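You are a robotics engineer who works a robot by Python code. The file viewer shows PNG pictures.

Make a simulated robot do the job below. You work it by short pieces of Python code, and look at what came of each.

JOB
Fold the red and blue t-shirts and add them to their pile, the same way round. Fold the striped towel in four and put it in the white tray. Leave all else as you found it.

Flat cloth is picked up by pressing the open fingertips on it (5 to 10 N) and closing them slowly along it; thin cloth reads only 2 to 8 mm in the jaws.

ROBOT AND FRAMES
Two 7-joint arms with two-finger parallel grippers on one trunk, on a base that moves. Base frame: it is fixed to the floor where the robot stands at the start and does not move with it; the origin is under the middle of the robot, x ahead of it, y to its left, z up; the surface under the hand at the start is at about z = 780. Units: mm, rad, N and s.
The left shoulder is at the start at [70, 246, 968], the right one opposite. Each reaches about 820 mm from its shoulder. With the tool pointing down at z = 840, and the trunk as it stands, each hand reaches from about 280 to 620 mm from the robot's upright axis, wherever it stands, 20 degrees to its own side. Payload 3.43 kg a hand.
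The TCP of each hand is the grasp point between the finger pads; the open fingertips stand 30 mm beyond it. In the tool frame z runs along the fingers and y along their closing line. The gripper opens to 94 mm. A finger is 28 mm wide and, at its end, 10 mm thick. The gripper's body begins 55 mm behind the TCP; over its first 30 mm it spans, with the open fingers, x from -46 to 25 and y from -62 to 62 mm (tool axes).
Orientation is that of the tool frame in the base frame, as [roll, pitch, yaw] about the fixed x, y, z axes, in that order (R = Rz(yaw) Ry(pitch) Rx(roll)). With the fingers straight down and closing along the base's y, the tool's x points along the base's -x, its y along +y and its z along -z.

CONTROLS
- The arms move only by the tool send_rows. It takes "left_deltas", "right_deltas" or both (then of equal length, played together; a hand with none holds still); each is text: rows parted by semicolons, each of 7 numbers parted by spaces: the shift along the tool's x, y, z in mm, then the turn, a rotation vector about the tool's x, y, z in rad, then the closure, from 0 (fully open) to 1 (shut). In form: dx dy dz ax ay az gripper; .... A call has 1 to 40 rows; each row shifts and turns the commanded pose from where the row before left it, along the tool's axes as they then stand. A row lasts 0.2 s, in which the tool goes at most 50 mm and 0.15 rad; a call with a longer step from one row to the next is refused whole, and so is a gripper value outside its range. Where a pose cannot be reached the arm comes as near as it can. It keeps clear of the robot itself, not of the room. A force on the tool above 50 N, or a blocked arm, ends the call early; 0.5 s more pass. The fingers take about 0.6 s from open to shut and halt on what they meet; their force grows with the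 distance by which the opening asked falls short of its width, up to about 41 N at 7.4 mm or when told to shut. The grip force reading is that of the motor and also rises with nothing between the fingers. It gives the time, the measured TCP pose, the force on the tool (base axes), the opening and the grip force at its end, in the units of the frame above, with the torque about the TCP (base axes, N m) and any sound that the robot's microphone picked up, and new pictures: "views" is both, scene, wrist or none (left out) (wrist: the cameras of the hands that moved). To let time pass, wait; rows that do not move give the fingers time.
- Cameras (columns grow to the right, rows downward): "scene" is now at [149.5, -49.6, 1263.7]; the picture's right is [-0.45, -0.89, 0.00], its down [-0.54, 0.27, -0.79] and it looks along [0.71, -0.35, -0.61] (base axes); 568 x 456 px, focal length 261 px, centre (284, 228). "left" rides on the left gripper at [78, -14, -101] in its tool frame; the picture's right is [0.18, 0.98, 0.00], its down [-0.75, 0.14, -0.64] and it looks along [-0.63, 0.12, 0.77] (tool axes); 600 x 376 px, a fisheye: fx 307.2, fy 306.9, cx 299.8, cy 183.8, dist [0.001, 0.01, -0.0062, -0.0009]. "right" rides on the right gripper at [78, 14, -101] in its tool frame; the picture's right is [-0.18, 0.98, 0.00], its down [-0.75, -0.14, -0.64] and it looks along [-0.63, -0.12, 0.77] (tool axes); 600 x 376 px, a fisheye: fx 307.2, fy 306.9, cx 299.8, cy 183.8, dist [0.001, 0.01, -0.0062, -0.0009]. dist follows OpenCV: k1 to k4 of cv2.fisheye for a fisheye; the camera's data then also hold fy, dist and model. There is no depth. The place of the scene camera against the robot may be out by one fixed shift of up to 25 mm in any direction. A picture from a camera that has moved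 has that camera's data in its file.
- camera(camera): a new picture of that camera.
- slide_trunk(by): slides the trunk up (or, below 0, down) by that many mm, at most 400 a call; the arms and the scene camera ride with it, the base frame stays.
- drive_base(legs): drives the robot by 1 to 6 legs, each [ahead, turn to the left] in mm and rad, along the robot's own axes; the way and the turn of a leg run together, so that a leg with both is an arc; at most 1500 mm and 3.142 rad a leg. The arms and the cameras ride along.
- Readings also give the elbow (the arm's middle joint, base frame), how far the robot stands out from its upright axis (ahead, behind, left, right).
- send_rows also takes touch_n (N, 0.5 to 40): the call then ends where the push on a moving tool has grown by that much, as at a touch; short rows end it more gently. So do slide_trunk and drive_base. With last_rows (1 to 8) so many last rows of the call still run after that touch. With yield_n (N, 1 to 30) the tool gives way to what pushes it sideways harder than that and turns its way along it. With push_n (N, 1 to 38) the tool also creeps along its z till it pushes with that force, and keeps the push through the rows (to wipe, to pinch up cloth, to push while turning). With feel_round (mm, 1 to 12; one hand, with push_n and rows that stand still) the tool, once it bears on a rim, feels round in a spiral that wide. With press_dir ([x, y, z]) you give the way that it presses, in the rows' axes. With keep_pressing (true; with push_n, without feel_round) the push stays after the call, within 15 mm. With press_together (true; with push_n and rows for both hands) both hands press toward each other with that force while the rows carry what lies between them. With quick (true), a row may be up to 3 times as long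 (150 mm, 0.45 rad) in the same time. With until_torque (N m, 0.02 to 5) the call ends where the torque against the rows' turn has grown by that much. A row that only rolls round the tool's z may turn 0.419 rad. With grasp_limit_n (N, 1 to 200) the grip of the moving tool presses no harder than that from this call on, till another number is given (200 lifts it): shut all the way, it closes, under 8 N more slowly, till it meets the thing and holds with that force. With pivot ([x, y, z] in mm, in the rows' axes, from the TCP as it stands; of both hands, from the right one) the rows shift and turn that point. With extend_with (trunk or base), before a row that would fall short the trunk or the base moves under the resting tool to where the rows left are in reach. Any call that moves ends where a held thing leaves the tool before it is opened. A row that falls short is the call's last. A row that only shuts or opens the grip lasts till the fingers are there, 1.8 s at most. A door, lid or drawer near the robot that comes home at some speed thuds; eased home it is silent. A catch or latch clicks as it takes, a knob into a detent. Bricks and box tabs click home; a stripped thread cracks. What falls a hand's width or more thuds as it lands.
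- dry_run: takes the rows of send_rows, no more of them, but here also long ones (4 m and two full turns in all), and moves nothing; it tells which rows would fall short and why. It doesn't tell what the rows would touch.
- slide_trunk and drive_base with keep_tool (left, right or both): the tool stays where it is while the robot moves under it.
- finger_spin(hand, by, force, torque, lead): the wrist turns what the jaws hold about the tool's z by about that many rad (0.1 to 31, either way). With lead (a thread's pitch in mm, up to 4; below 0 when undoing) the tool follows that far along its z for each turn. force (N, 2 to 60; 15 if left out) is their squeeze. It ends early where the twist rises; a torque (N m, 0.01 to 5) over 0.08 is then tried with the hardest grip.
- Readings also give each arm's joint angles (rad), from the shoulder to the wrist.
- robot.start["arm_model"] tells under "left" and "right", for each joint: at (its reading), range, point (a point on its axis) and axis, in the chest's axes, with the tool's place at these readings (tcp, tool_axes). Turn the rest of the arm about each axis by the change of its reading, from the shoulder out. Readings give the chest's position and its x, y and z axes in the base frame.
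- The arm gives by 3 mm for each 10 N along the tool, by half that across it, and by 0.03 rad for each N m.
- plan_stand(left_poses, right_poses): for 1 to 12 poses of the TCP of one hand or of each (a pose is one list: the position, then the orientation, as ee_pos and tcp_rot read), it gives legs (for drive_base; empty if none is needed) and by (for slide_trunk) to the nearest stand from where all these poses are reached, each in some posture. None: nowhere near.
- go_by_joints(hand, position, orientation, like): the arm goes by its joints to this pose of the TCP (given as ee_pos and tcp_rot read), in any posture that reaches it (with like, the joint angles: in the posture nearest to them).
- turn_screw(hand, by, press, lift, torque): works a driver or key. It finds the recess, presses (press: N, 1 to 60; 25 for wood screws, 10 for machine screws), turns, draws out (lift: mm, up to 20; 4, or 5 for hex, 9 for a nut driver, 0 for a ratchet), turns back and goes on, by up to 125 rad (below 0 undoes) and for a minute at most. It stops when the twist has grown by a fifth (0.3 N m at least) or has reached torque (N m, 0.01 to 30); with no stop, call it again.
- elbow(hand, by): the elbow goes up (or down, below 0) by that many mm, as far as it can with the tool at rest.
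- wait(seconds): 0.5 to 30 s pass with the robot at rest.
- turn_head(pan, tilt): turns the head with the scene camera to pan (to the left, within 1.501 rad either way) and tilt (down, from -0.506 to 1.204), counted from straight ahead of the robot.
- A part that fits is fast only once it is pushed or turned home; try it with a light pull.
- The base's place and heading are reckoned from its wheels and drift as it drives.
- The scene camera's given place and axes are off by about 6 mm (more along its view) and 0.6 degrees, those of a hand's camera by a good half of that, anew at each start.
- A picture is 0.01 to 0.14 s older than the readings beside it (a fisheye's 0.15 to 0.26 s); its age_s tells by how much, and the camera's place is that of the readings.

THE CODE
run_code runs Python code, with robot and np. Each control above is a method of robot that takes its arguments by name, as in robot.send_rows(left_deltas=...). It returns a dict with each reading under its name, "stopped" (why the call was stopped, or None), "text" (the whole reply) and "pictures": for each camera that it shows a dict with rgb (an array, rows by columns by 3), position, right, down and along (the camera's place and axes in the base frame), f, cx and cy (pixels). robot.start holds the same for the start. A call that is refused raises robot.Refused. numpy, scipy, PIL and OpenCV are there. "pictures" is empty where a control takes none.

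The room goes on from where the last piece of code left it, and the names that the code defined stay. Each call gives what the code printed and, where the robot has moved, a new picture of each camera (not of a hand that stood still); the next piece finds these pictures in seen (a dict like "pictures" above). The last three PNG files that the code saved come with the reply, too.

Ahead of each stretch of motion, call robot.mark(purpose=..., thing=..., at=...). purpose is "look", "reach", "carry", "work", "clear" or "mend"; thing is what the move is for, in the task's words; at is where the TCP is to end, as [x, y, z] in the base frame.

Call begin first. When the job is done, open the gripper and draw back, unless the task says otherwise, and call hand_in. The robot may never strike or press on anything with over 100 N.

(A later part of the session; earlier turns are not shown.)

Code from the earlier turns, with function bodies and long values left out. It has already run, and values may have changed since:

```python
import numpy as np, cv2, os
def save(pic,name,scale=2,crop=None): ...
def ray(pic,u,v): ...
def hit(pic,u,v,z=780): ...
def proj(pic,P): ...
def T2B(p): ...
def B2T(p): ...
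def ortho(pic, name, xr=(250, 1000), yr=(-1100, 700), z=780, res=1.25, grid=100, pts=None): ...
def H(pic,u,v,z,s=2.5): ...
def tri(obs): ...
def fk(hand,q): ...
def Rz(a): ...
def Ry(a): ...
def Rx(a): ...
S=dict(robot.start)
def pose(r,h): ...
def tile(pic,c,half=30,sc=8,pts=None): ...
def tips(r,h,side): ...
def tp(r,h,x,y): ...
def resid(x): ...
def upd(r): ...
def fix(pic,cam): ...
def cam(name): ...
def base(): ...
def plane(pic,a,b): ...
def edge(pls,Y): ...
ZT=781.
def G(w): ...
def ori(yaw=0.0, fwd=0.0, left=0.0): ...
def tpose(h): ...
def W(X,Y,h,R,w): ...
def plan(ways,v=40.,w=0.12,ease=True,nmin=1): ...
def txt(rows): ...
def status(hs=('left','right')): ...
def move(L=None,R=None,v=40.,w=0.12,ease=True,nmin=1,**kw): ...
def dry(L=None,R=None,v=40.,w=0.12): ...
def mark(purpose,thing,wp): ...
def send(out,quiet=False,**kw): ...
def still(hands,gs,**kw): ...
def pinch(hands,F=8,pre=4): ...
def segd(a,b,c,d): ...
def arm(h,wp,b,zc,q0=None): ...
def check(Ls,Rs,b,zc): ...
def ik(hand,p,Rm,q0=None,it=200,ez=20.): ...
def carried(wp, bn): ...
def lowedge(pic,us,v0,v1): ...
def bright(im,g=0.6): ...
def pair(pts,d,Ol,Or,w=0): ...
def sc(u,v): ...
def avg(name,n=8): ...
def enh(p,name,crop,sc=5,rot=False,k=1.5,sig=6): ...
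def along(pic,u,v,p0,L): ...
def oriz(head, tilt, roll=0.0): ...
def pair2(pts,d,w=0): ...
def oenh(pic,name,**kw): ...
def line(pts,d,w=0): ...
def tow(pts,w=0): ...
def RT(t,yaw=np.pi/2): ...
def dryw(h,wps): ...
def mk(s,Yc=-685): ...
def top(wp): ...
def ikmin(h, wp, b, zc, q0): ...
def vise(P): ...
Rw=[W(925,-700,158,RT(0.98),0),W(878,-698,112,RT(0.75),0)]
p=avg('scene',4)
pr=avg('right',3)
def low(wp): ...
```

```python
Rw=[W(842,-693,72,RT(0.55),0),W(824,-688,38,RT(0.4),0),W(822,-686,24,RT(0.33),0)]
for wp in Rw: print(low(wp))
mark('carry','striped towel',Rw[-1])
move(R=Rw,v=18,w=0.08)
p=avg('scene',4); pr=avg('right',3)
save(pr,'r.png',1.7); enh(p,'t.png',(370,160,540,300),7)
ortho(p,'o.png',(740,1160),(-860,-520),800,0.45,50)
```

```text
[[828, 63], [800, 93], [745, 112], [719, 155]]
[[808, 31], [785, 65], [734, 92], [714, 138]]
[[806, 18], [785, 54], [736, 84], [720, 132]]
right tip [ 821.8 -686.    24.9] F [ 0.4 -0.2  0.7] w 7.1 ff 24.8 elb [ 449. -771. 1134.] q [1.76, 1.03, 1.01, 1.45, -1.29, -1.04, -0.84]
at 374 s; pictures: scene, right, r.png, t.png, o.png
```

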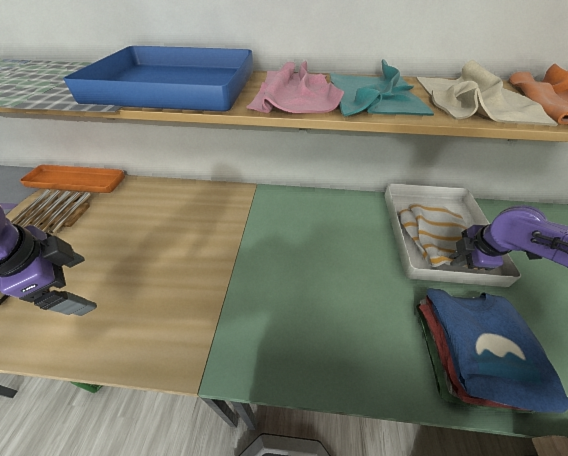

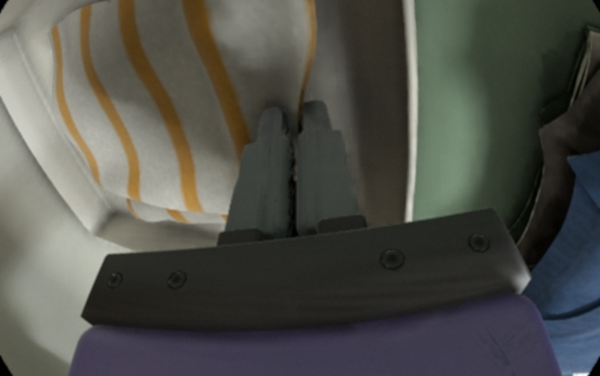

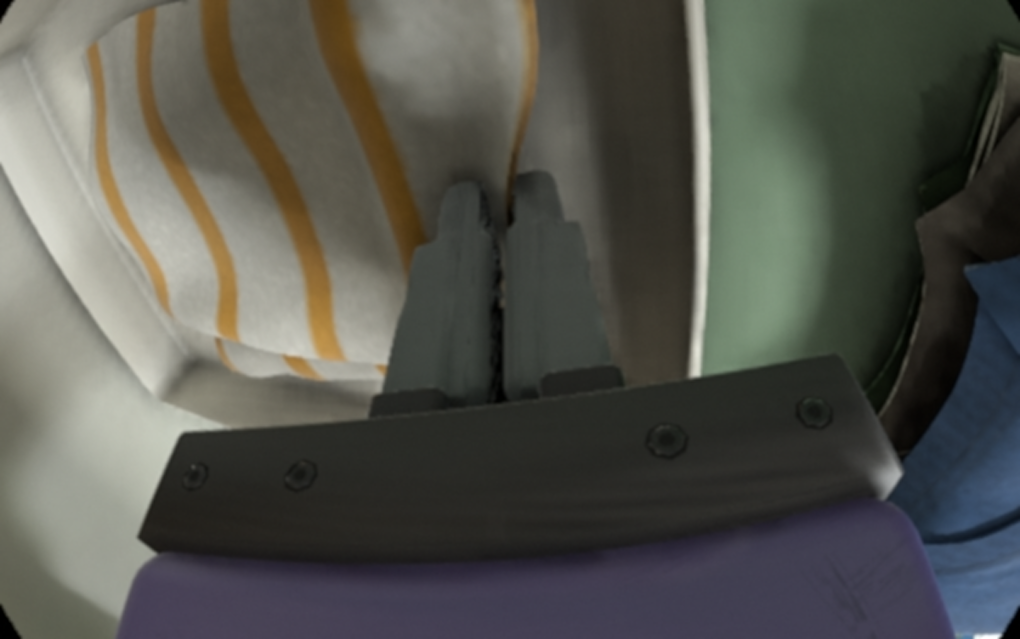

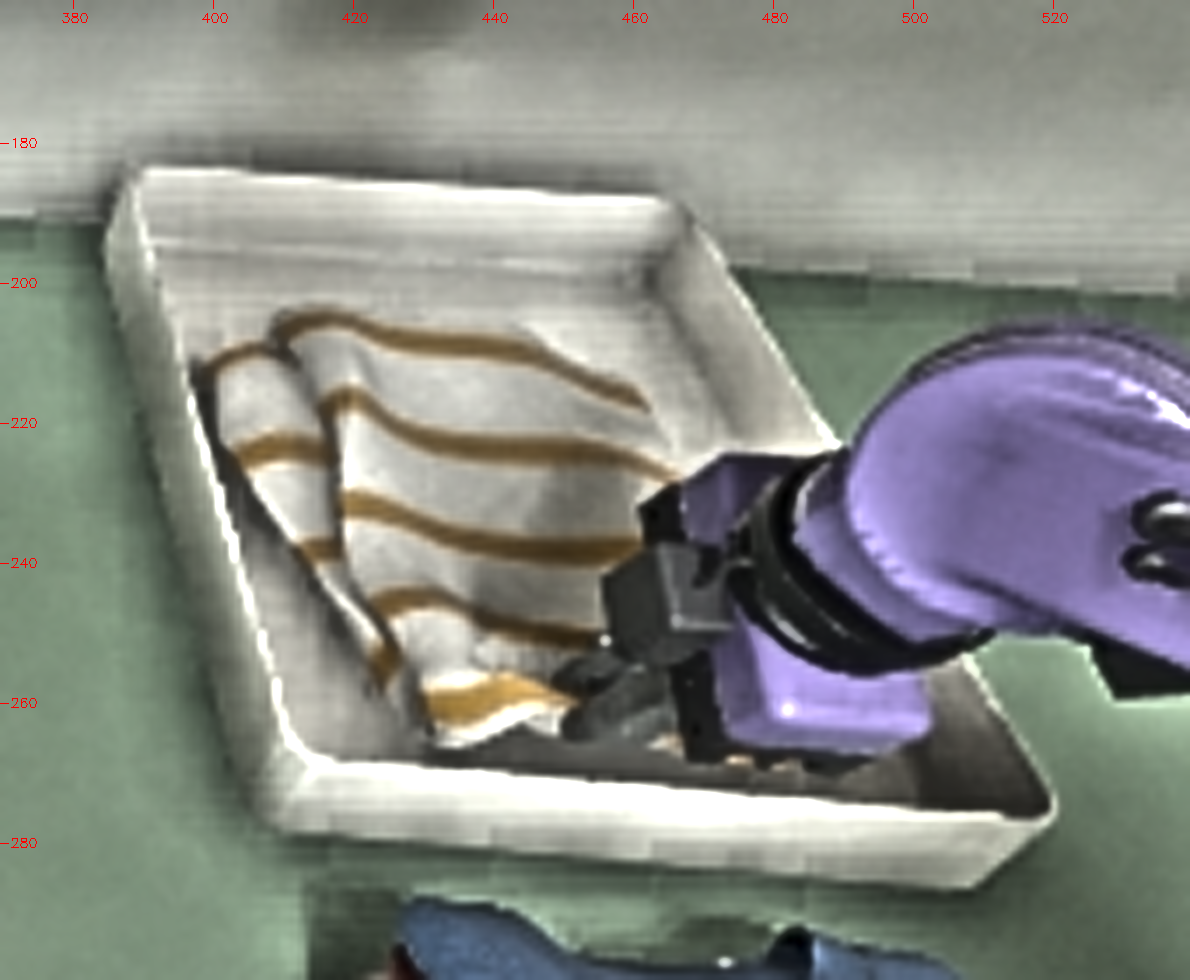

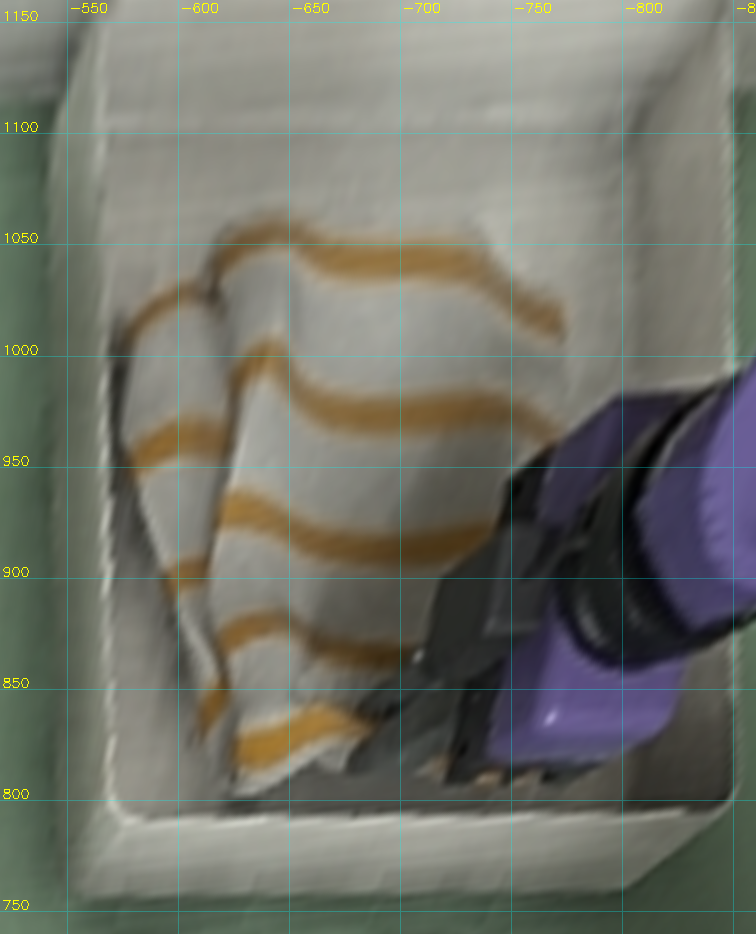

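```python
Rw=[W(850,-680,78,RT(0.55),0),W(905,-670,132,RT(0.87),0),W(970,-660,182,RT(1.13),0),W(1035,-653,221,RT(1.33),0)]
for wp in Rw: print(top(wp))
mark('mend','striped towel',Rw[-1])
move(R=Rw,v=25,w=0.1)
p=avg('scene',4); pr=avg('right',3)
save(pr,'r.png',1.7); enh(p,'t.png',(370,130,520,260),8)
```

```text
[[858.0, 964.0], [832.0, 1006.0], [800.0, 1022.0], [778.0, 1073.0]]
[[880.0, 1015.0], [842.0, 1047.0], [806.0, 1051.0], [769.0, 1093.0]]
[[920.0, 1055.0], [874.0, 1077.0], [839.0, 1071.0], [792.0, 1102.0]]
[[967.0, 1082.0], [919.0, 1094.0], [885.0, 1082.0], [833.0, 1103.0]]
right tip [1034.5 -651.5  219.6] F [ 1.2 -0.9 -1.7] w 6.4 ff 22.5 elb [ 498. -726. 1111.] q [1.56, 0.82, 1.38, 1.13, -2.72, -0.36, -0.09]
at 378 s; pictures: scene, right, r.png, t.png
```

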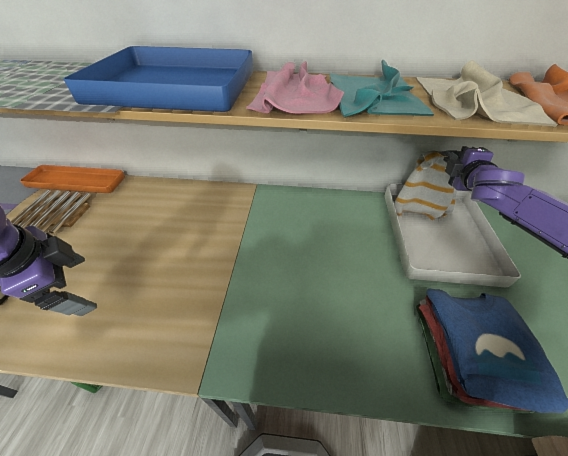

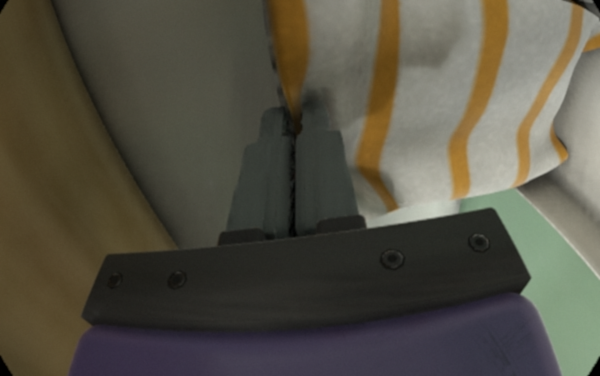

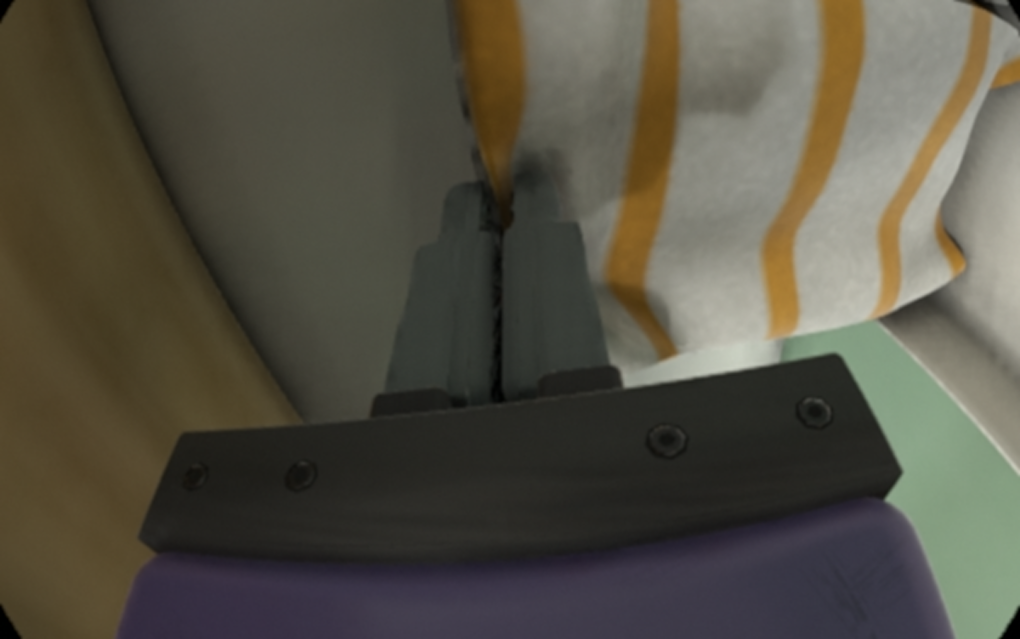

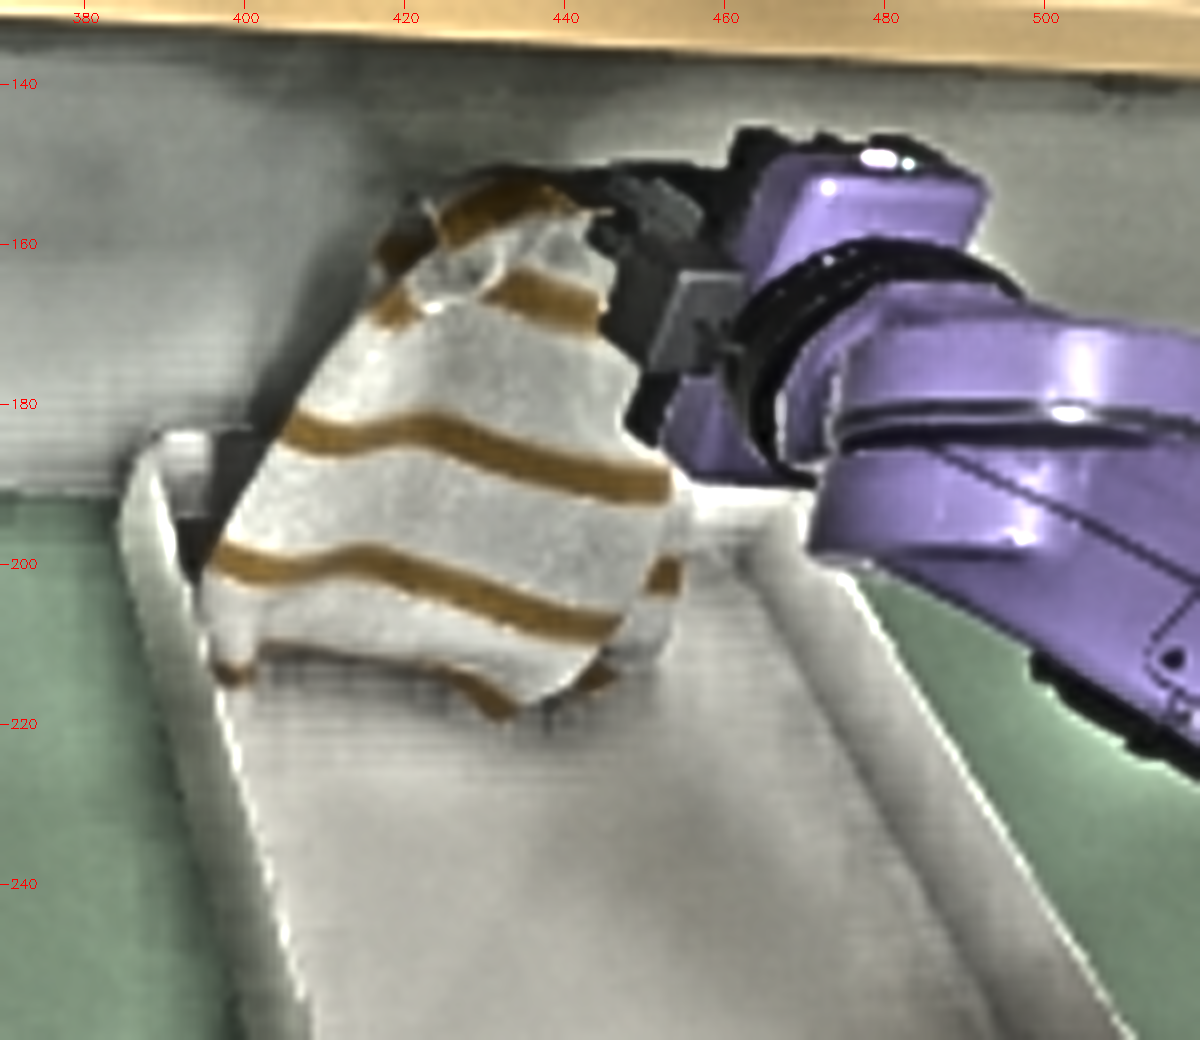

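```python
Rw=[W(1005,-651,206,RT(1.26),0),W(960,-653,176,RT(1.1),0),W(915,-659,148,RT(0.93),0),W(872,-666,106,RT(0.72),0),W(838,-672,64,RT(0.52),0),W(820,-674,36,RT(0.38),0),W(818,-674,23,RT(0.3),0)]
print(low(Rw[-1]))
mark('carry','striped towel',Rw[-1])
move(R=Rw,v=20,w=0.09)
p=avg('scene',4); pr=avg('right',3)
save(pr,'r.png',1.7); enh(p,'t.png',(370,160,540,300),7)
ortho(p,'o.png',(740,1160),(-860,-520),800,0.45,50)
```

```text
[[802, 18], [782, 54], [734, 86], [719, 134]]
right tip [ 818.9 -674.    24.3] F [-0.   0.8  3.2] w 4.8 ff 41.2 elb [ 453. -768. 1134.] q [1.75, 1.02, 1.02, 1.46, -1.29, -1.07, -0.8]
at 382 s; pictures: scene, right, r.png, t.png, o.png
```

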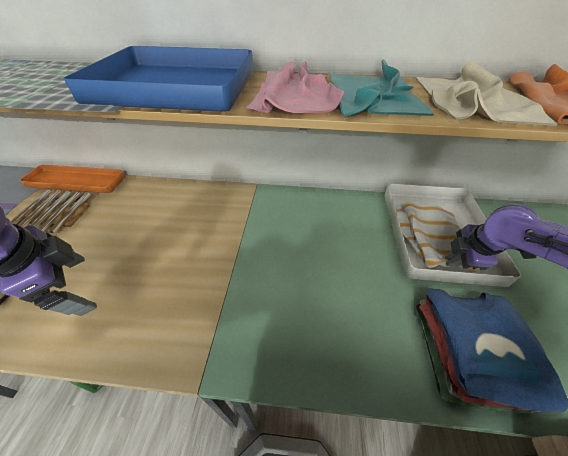

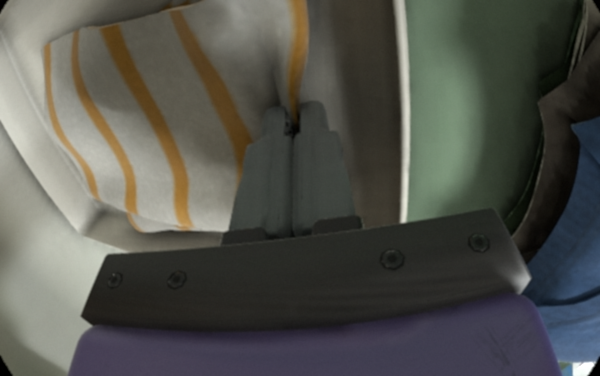

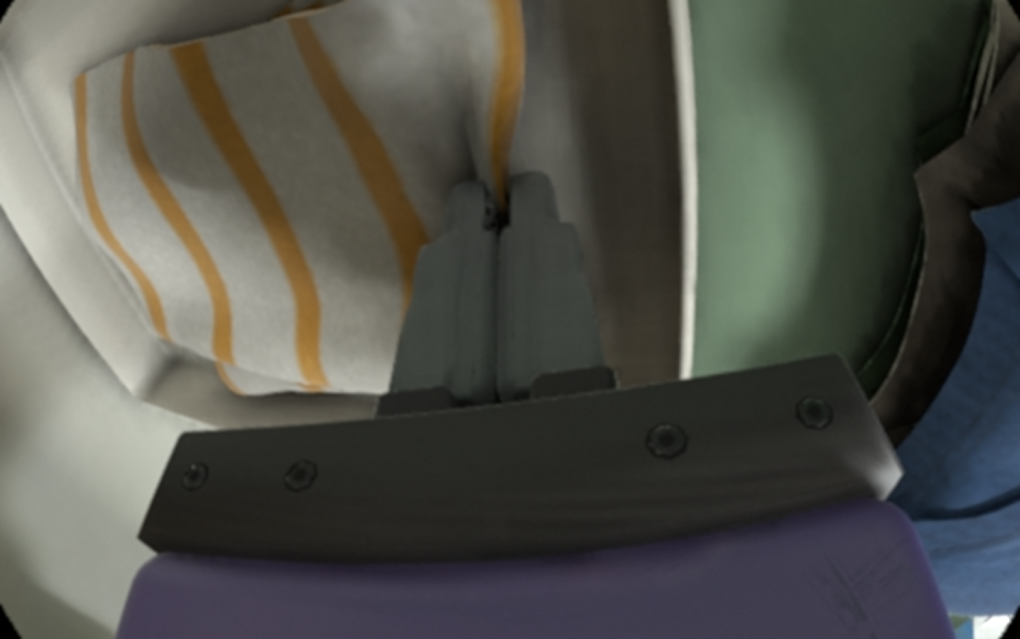

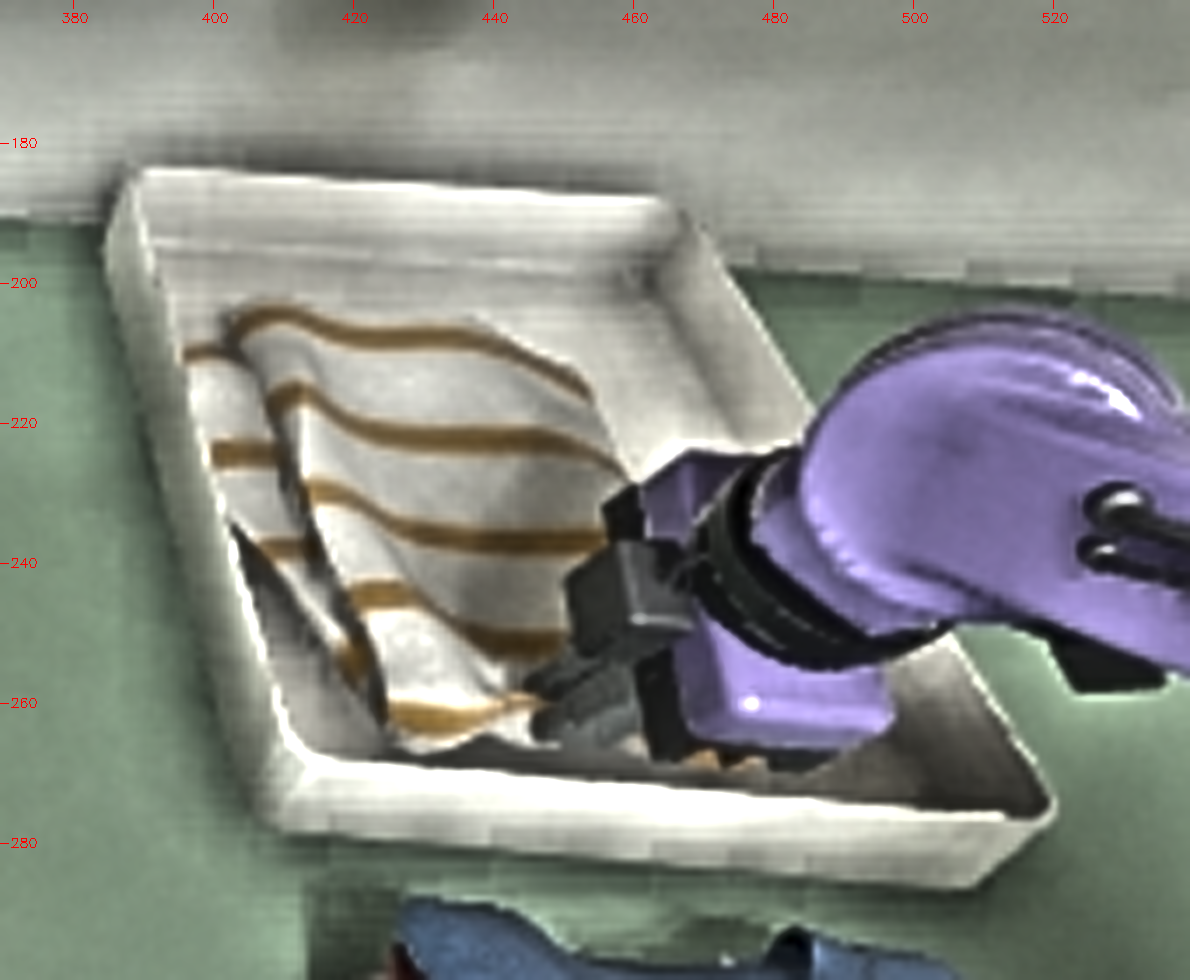

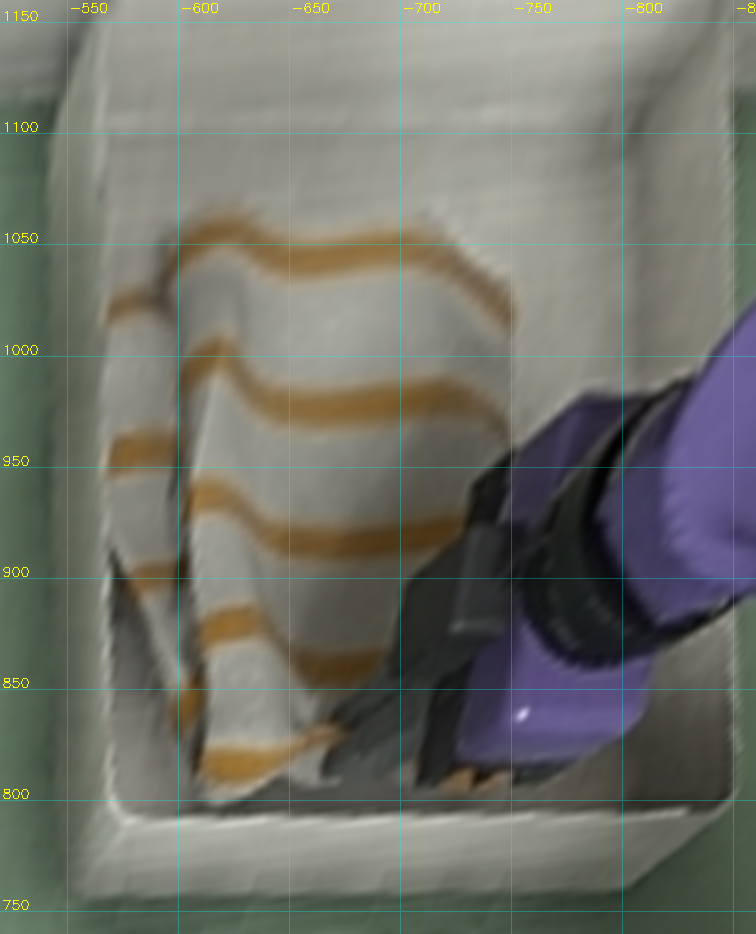

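```python
R0=RT(0.3)
R1=[W(818,-674,26,R0,13),W(817,-674,30,R0,26)]
R2=[W(818,-674,60,RT(0.32),32),W(810,-670,150,RT(0.55,1.45),60)]
mark('clear','striped towel',R2[-1])
move(R=R1,v=3,nmin=3,ease=False,quiet=True)
move(R=R2,v=25)
p=avg('scene',5); pr=avg('right',4)
save(pr,'r.png',1.7); enh(p,'t.png',(370,160,540,300),7)
ortho(pr,'o.png',(740,1160),(-860,-520),805,0.45,50)
```

```text
right tip [ 810.4 -671.2  150.3] F [ 0.2 -0.1 -1.3] w 61.0 ff 0.0 elb [ 389. -804. 1152.] q [2.01, 1.26, 1.07, 1.79, -1.45, -1.16, -0.53]
at 385 s; pictures: scene, right, r.png, t.png, o.png
```

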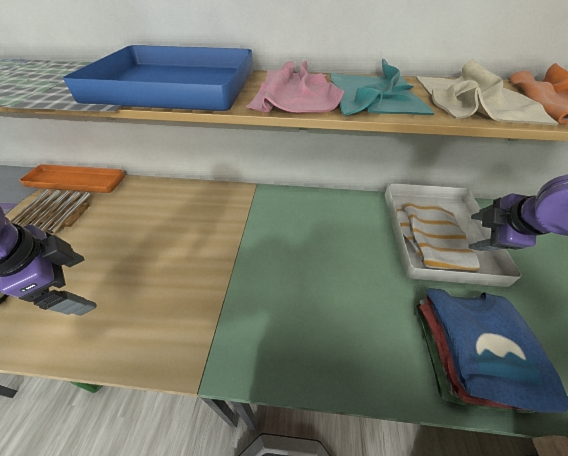

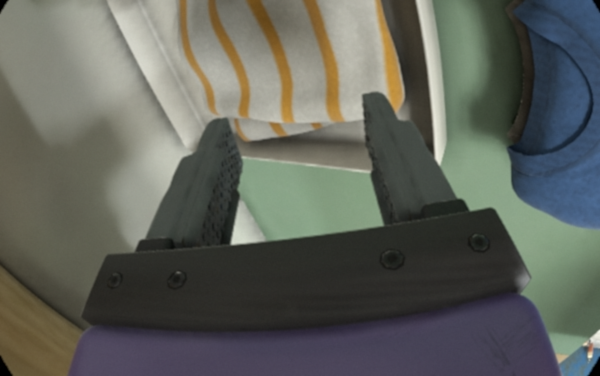

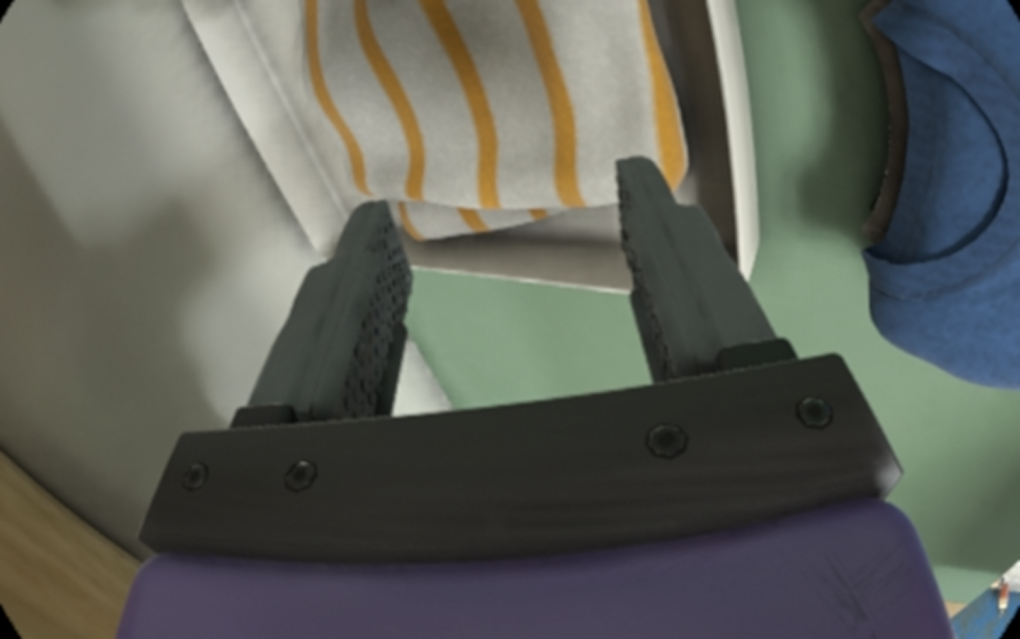

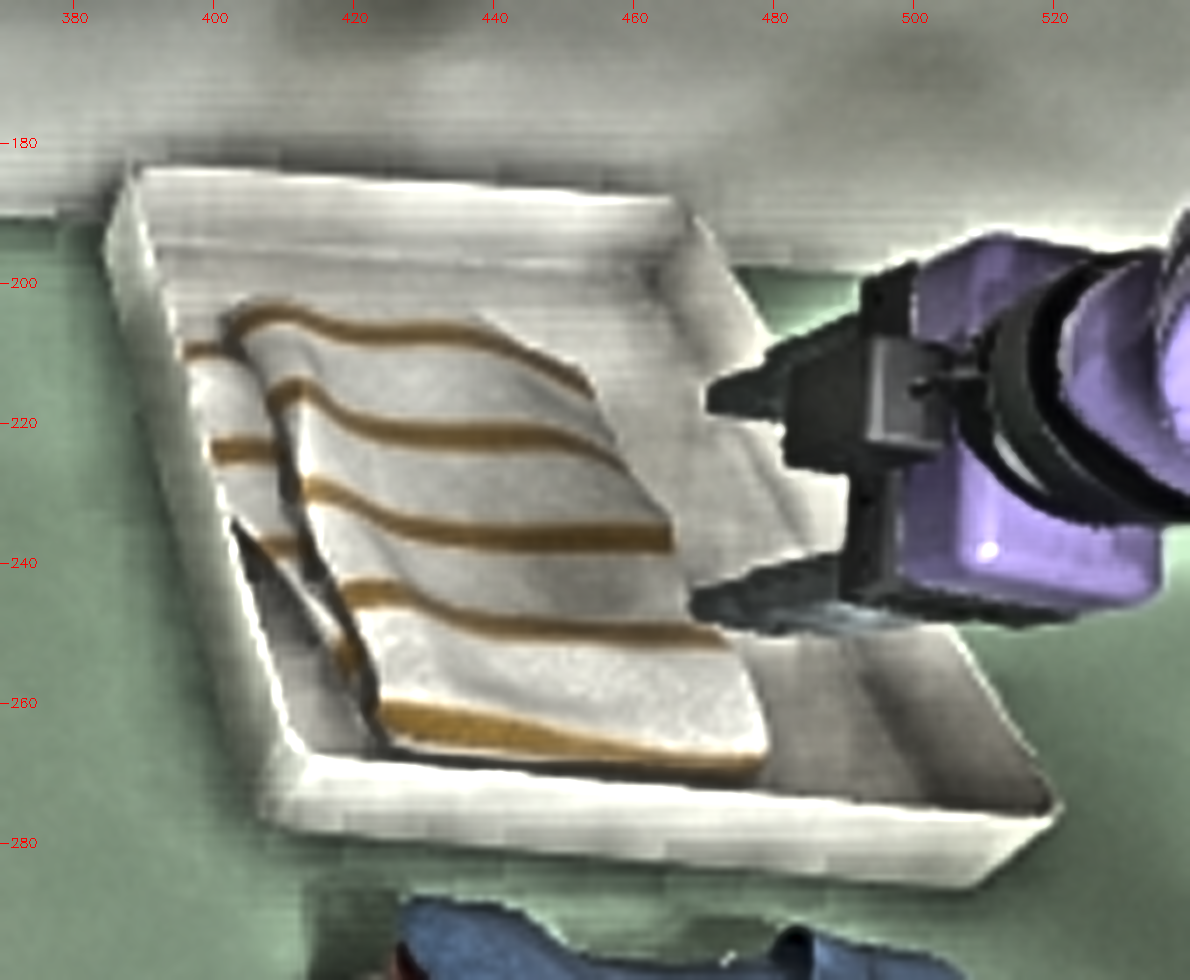

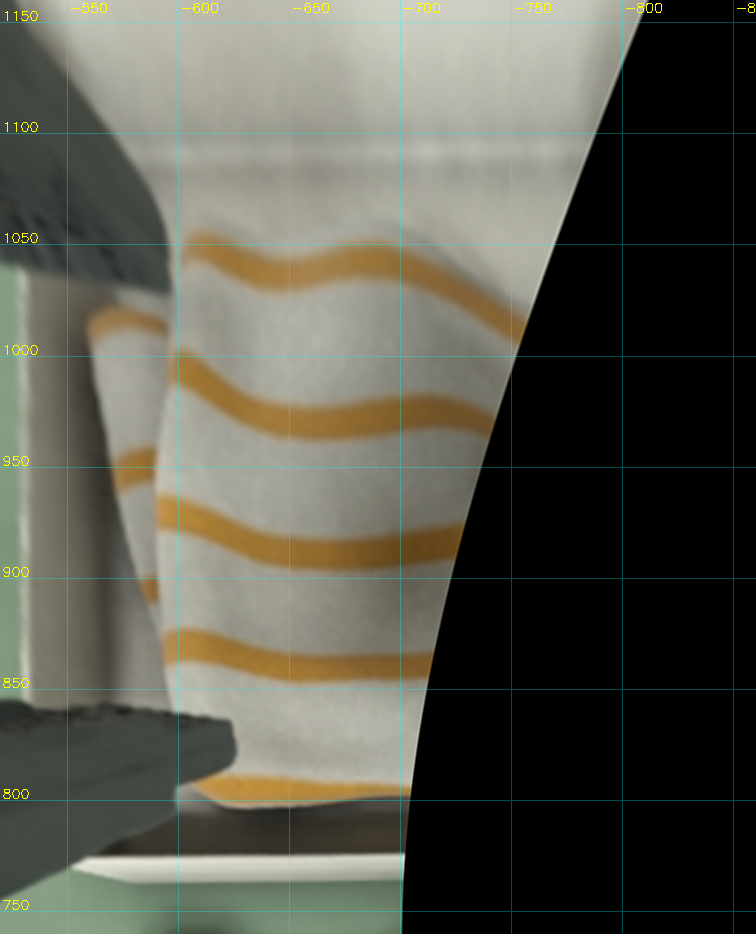

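```python
Rg=RT(0.68,np.pi)
Rw=[W(860,-650,125,RT(0.62,2.3),50),W(945,-612,85,Rg,46)]
q=np.array(S['right_joint angles'])
for wp in Rw+[W(985,-608,30,Rg,46),W(985,-576,42,Rg,0)]:
    q,P=ikmin('right',wp,base(),1118,q); pt,R,_=wp
    print(q.round(2),P[3].round(0),P[5].round(0),'vise %.0f'%vise(P),'cam',(pt+R@[108,14,-150]).round(0),'body low',(pt+R@[-46,0,-85]-[0,0,ZT]).round(0))
dryw('right',Rw+[W(985,-608,30,Rg,46),W(985,-576,42,Rg,0)])
mark('mend','striped towel',Rw[-1])
move(R=Rw,v=30,w=0.14)
p=avg('scene',4); pr=avg('right',4)
save(pr,'r.png',1.7); enh(p,'t.png',(370,150,540,300),7)
ortho(pr,'o.png',(840,1140),(-830,-500),805,0.35,50)
```

```text
[ 1.9  1.1  1.1  1.6 -1.6 -1.  -1.4] [ 430. -781. 1154.] [ 732. -650. 1085.] vise 57 cam [ 823. -740. 1064.] body low [ 786. -616.  176.]
[ 1.7  0.8  1.1  1.2 -1.6 -0.8 -2.3] [ 503. -717. 1135.] [ 807. -612. 1037.] vise 54 cam [ 935. -626. 1051.] body low [ 856. -612.  122.]
[ 1.5  0.6  1.2  0.9 -1.4 -0.7 -2.5] [ 534. -665. 1092.] [ 847. -608.  982.] vise 38 cam [ 975. -622.  996.] body low [ 896. -608.   67.]
[ 1.6  0.5  1.1  0.9 -1.5 -0.7 -2.4] [ 539. -657. 1102.] [ 847. -576.  994.] vise 44 cam [ 975. -590. 1008.] body low [ 896. -576.   79.]
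every row is in reach
right tip [ 945.  -610.    84.7] F [ 0.3 -1.2 -0.6] w 46.0 ff 0.0 elb [ 504. -719. 1135.] q [1.7, 0.78, 1.11, 1.26, -1.59, -0.77, -2.25]
at 389 s; pictures: scene, right, r.png, t.png, o.png
```

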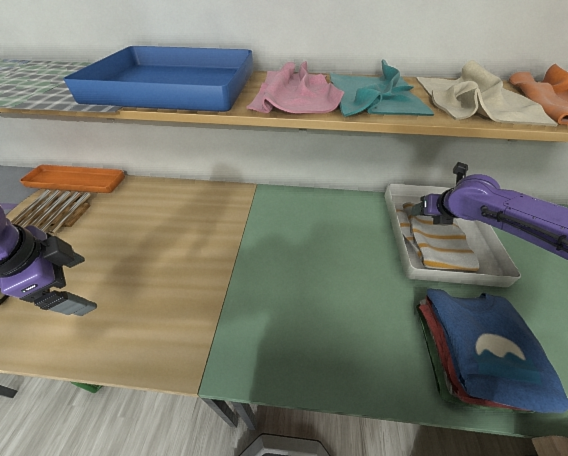

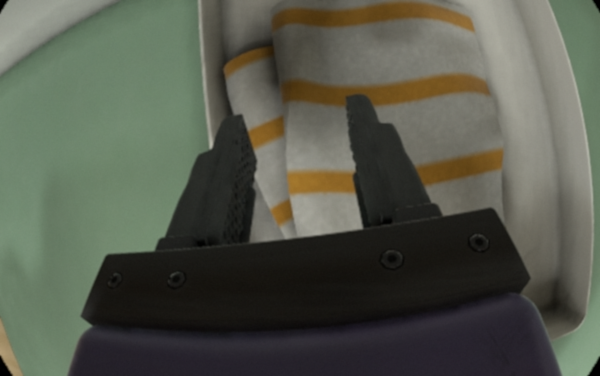

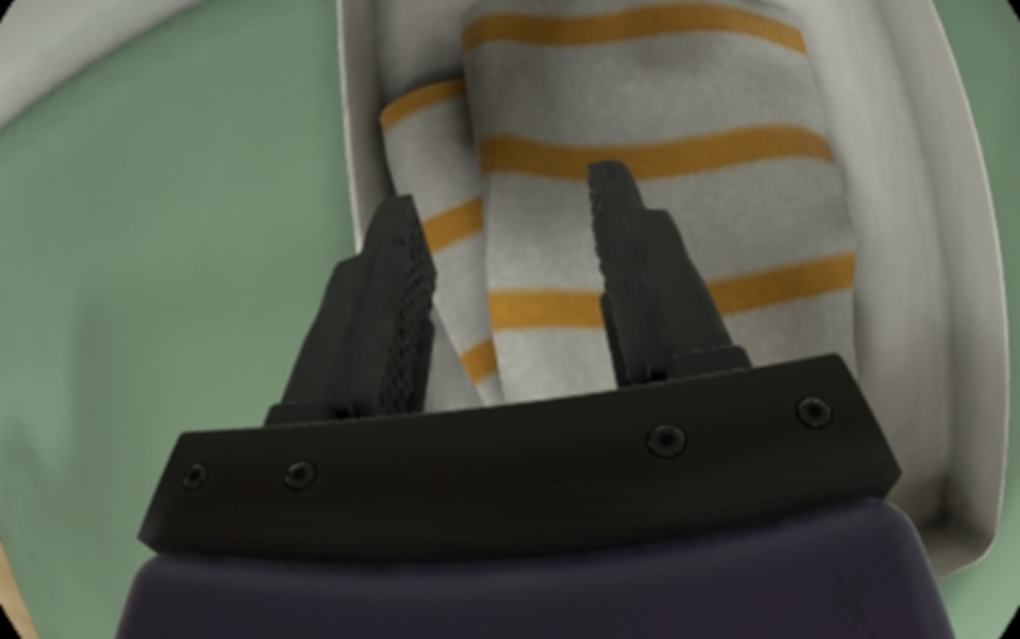

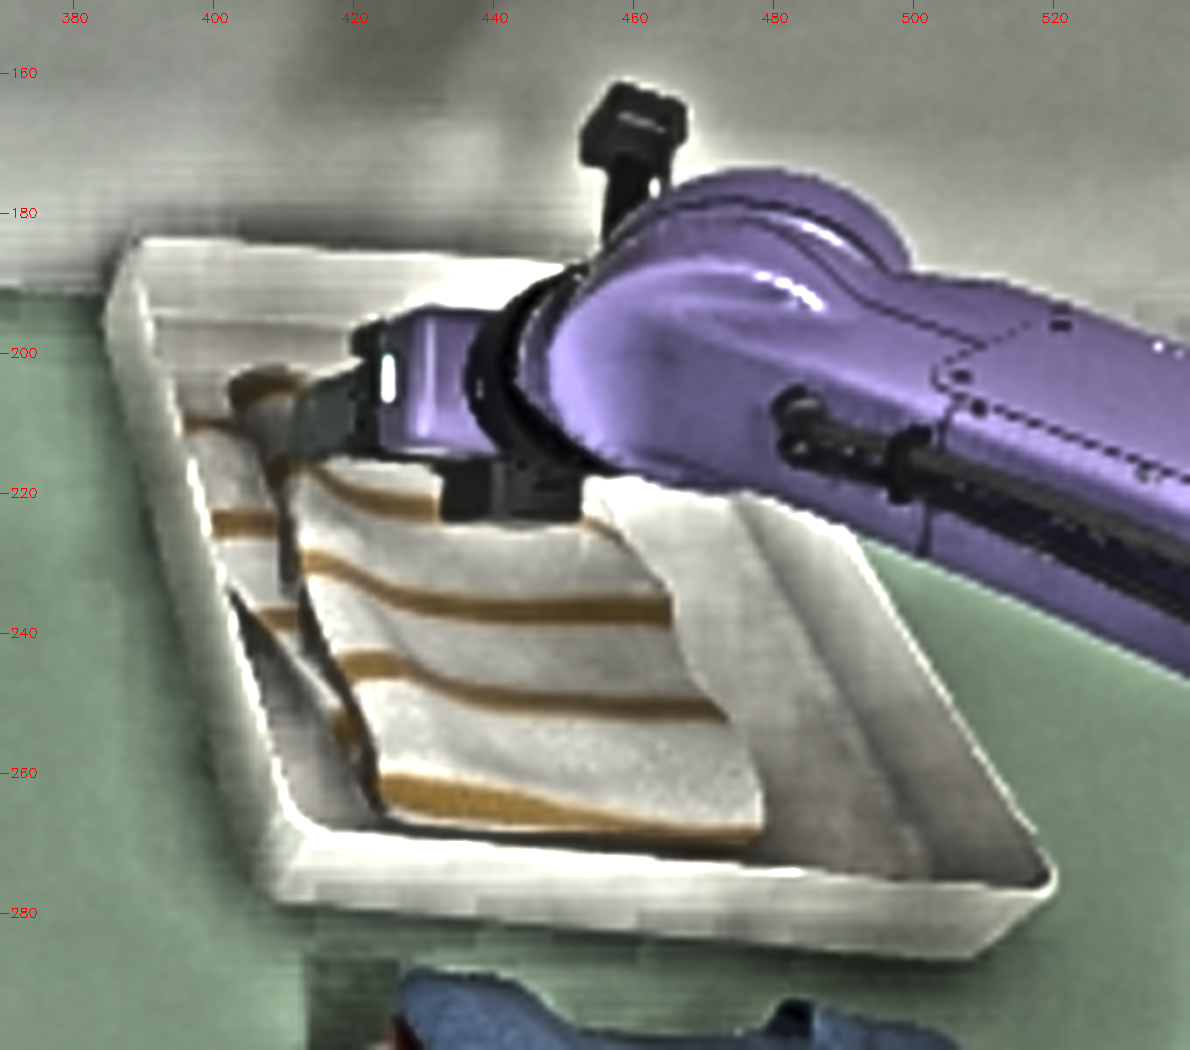

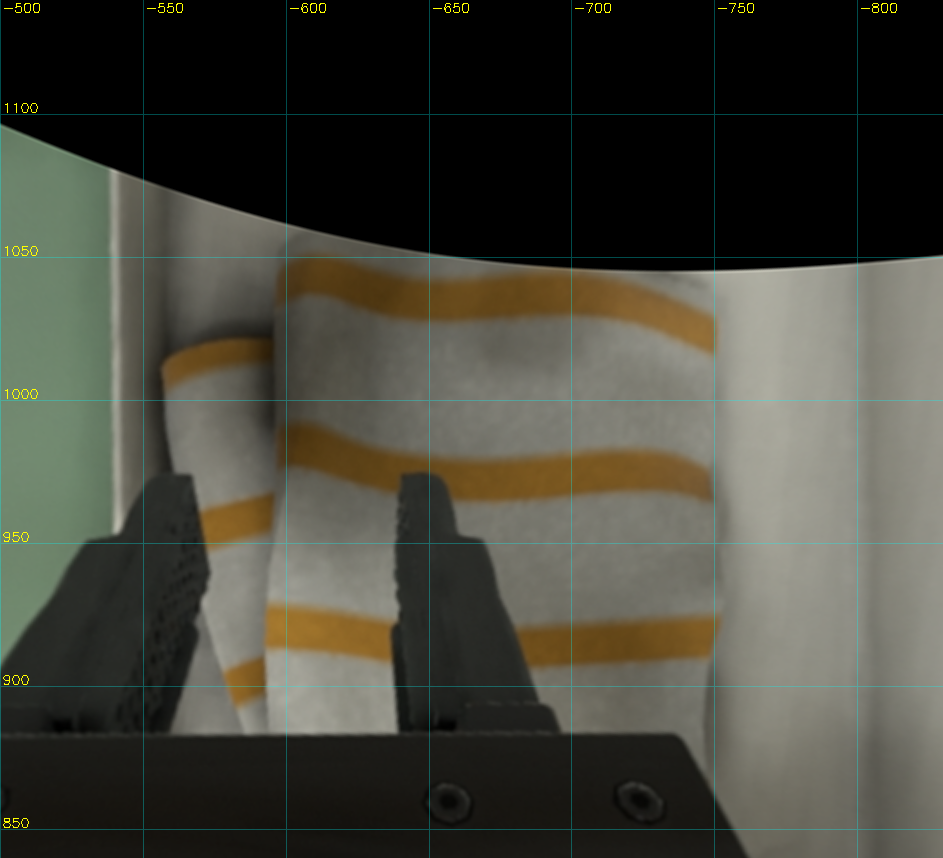

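```python
def yel(pic):
    a=np.asarray(pic['rgb'],float); return (a[...,0]-a[...,2])/(a.sum(-1)+30)
from scipy.ndimage import map_coordinates
ys_,yr_=yel(p),yel(pr)
def samp(pic,im,P):
    u,v=proj(pic,T2B(P)); return map_coordinates(im,[v,u],order=1)
for X0,name,Ys in[(975,'top s2',(-602,-610,-620,-630,-640,-660,-680)),(918,'top s3',(-600,-610,-620,-630,-690,-720,-740)),(958,'low s2',(-578,-584,-590))]:
    out=[]
    for Y in Ys:
        xs=np.arange(X0-22,X0+22,0.5); zs=np.arange(783,840,0.5); XX,ZZ=np.meshgrid(xs,zs); P=np.stack([XX,np.full_like(XX,Y),ZZ],-1)
        a=samp(p,ys_,P); b=samp(pr,yr_,P); s=np.clip(a-0.12,0,None)*np.clip(b-0.15,0,None)
        if s.max()>0:
            w=(s>0.5*s.max())*s; out.append((Y,round((w*XX).sum()/w.sum()),round((w*ZZ).sum()/w.sum()-ZT)))
    print(name,out)
print(tri([(p,411,215.5),(pr,293,91)]), tri([(p,404,224),(pr,266,134)]))
```

```text
top s2 [(-602, 984, 29), (-610, 990, 23), (-620, 977, 31), (-630, 973, 28), (-640, 978, 21), (-660, 972, 23), (-680, 982, 12)]
top s3 [(-600, 920, 33), (-610, 921, 32), (-620, 919, 29), (-630, 915, 27), (-690, 913, 23), (-720, 916, 25), (-740, 917, 25)]
low s2 [(-578, 958, 18), (-584, 960, 20), (-590, 962, 17)]
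(array([ 981.5, -605. ,  816. ]), [1.8196822205655039, 1.8196822205654657]) (array([ 957. , -582. ,  801.8]), [0.05255603292515253, 0.052556032924845876])
at 389 s; pictures: none, as the robot has not moved
```

```python
Rw=[W(985,-605,52,Rg,38),W(995,-604,27.5,Rg,38)]
mark('mend','striped towel',Rw[-1])
move(R=Rw,v=16,quiet=True)
still(['right'],[G(x) for x in (30,22,14,7,0)]+[1.])
p=avg('scene',4); pr=avg('right',4)
save(pr,'r.png',1.7); enh(p,'t.png',(370,170,500,290),8)
```

```text
right tip [ 994.3 -605.    29.5] F [ 0.5 -0.8  2. ] w 7.6 ff 9.5 elb [ 542. -654. 1089.] q [1.51, 0.52, 1.16, 0.8, -1.42, -0.66, -2.52]
at 398 s; pictures: scene, right, r.png, t.png
```

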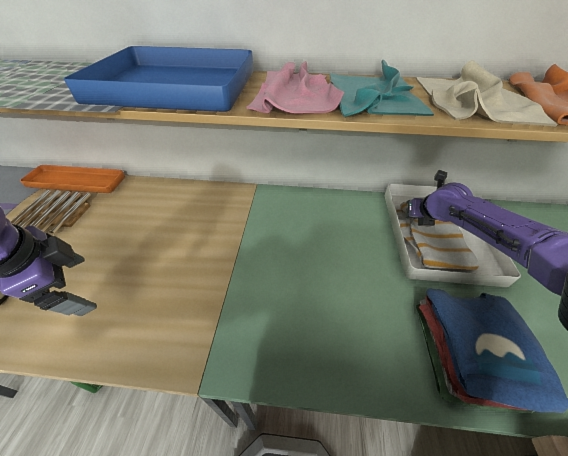

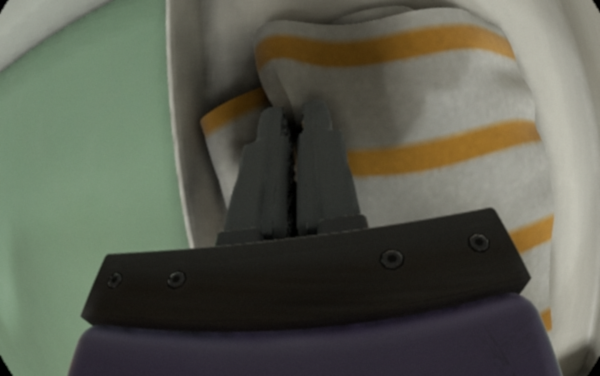

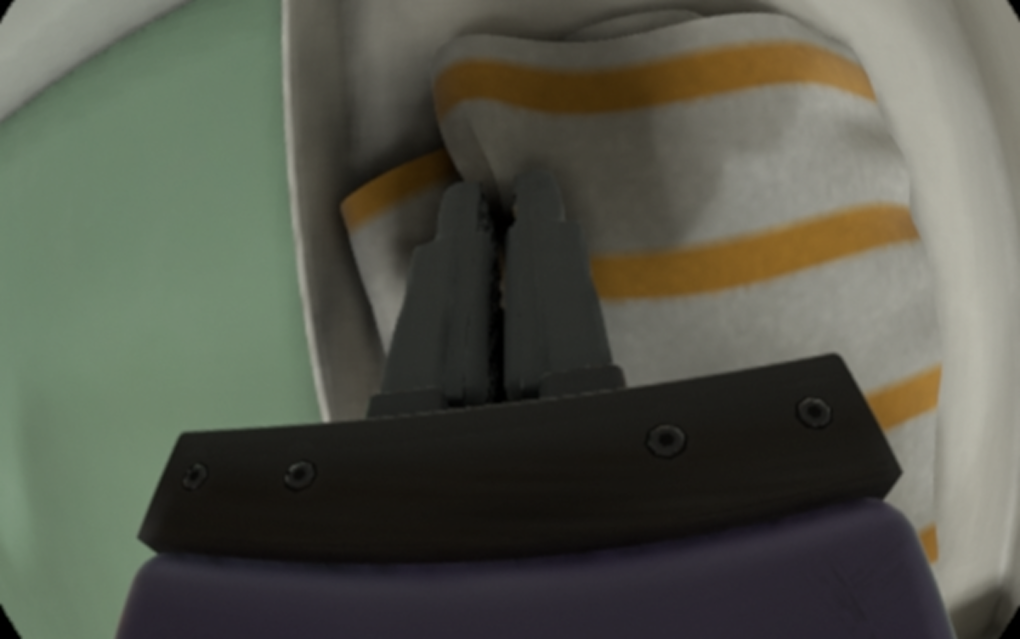

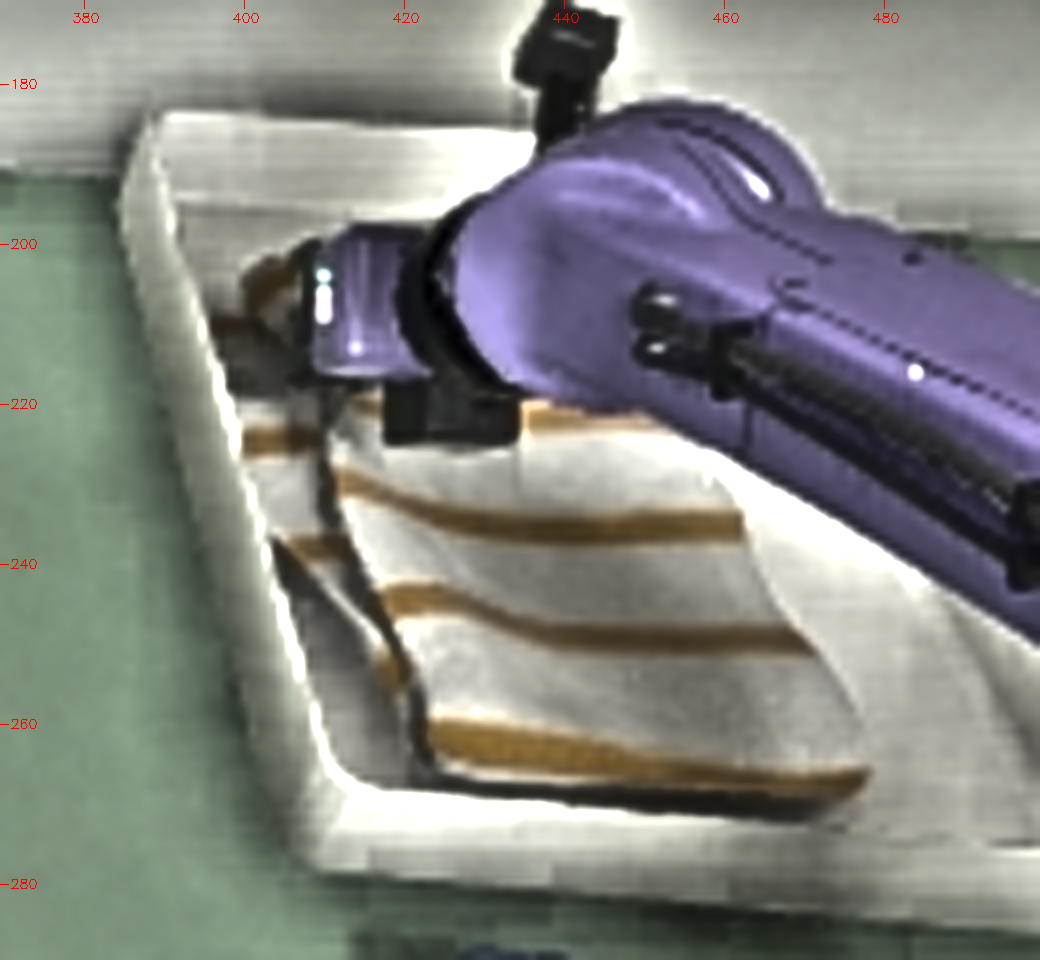

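```python
Rh=Rz(0.1)@Rg
Rw=[W(992,-601,44,Rz(0.02)@Rg,0),W(981,-577,46,Rh,0)]
mark('mend','striped towel',Rw[-1])
move(R=Rw,v=8,w=0.05)
p=avg('scene',4); pr=avg('right',4)
save(pr,'r.png',1.7); enh(p,'t.png',(370,170,500,290),8)
ortho(pr,'o.png',(840,1140),(-830,-500),805,0.35,50)
```

```text
right tip [ 981.7 -577.1   44.4] F [ 0.4 -1.5 -1.1] w 6.4 ff 4.5 elb [ 535. -672. 1101.] q [1.54, 0.58, 1.19, 0.95, -1.46, -0.68, -2.54]
at 400 s; pictures: scene, right, r.png, t.png, o.png
```

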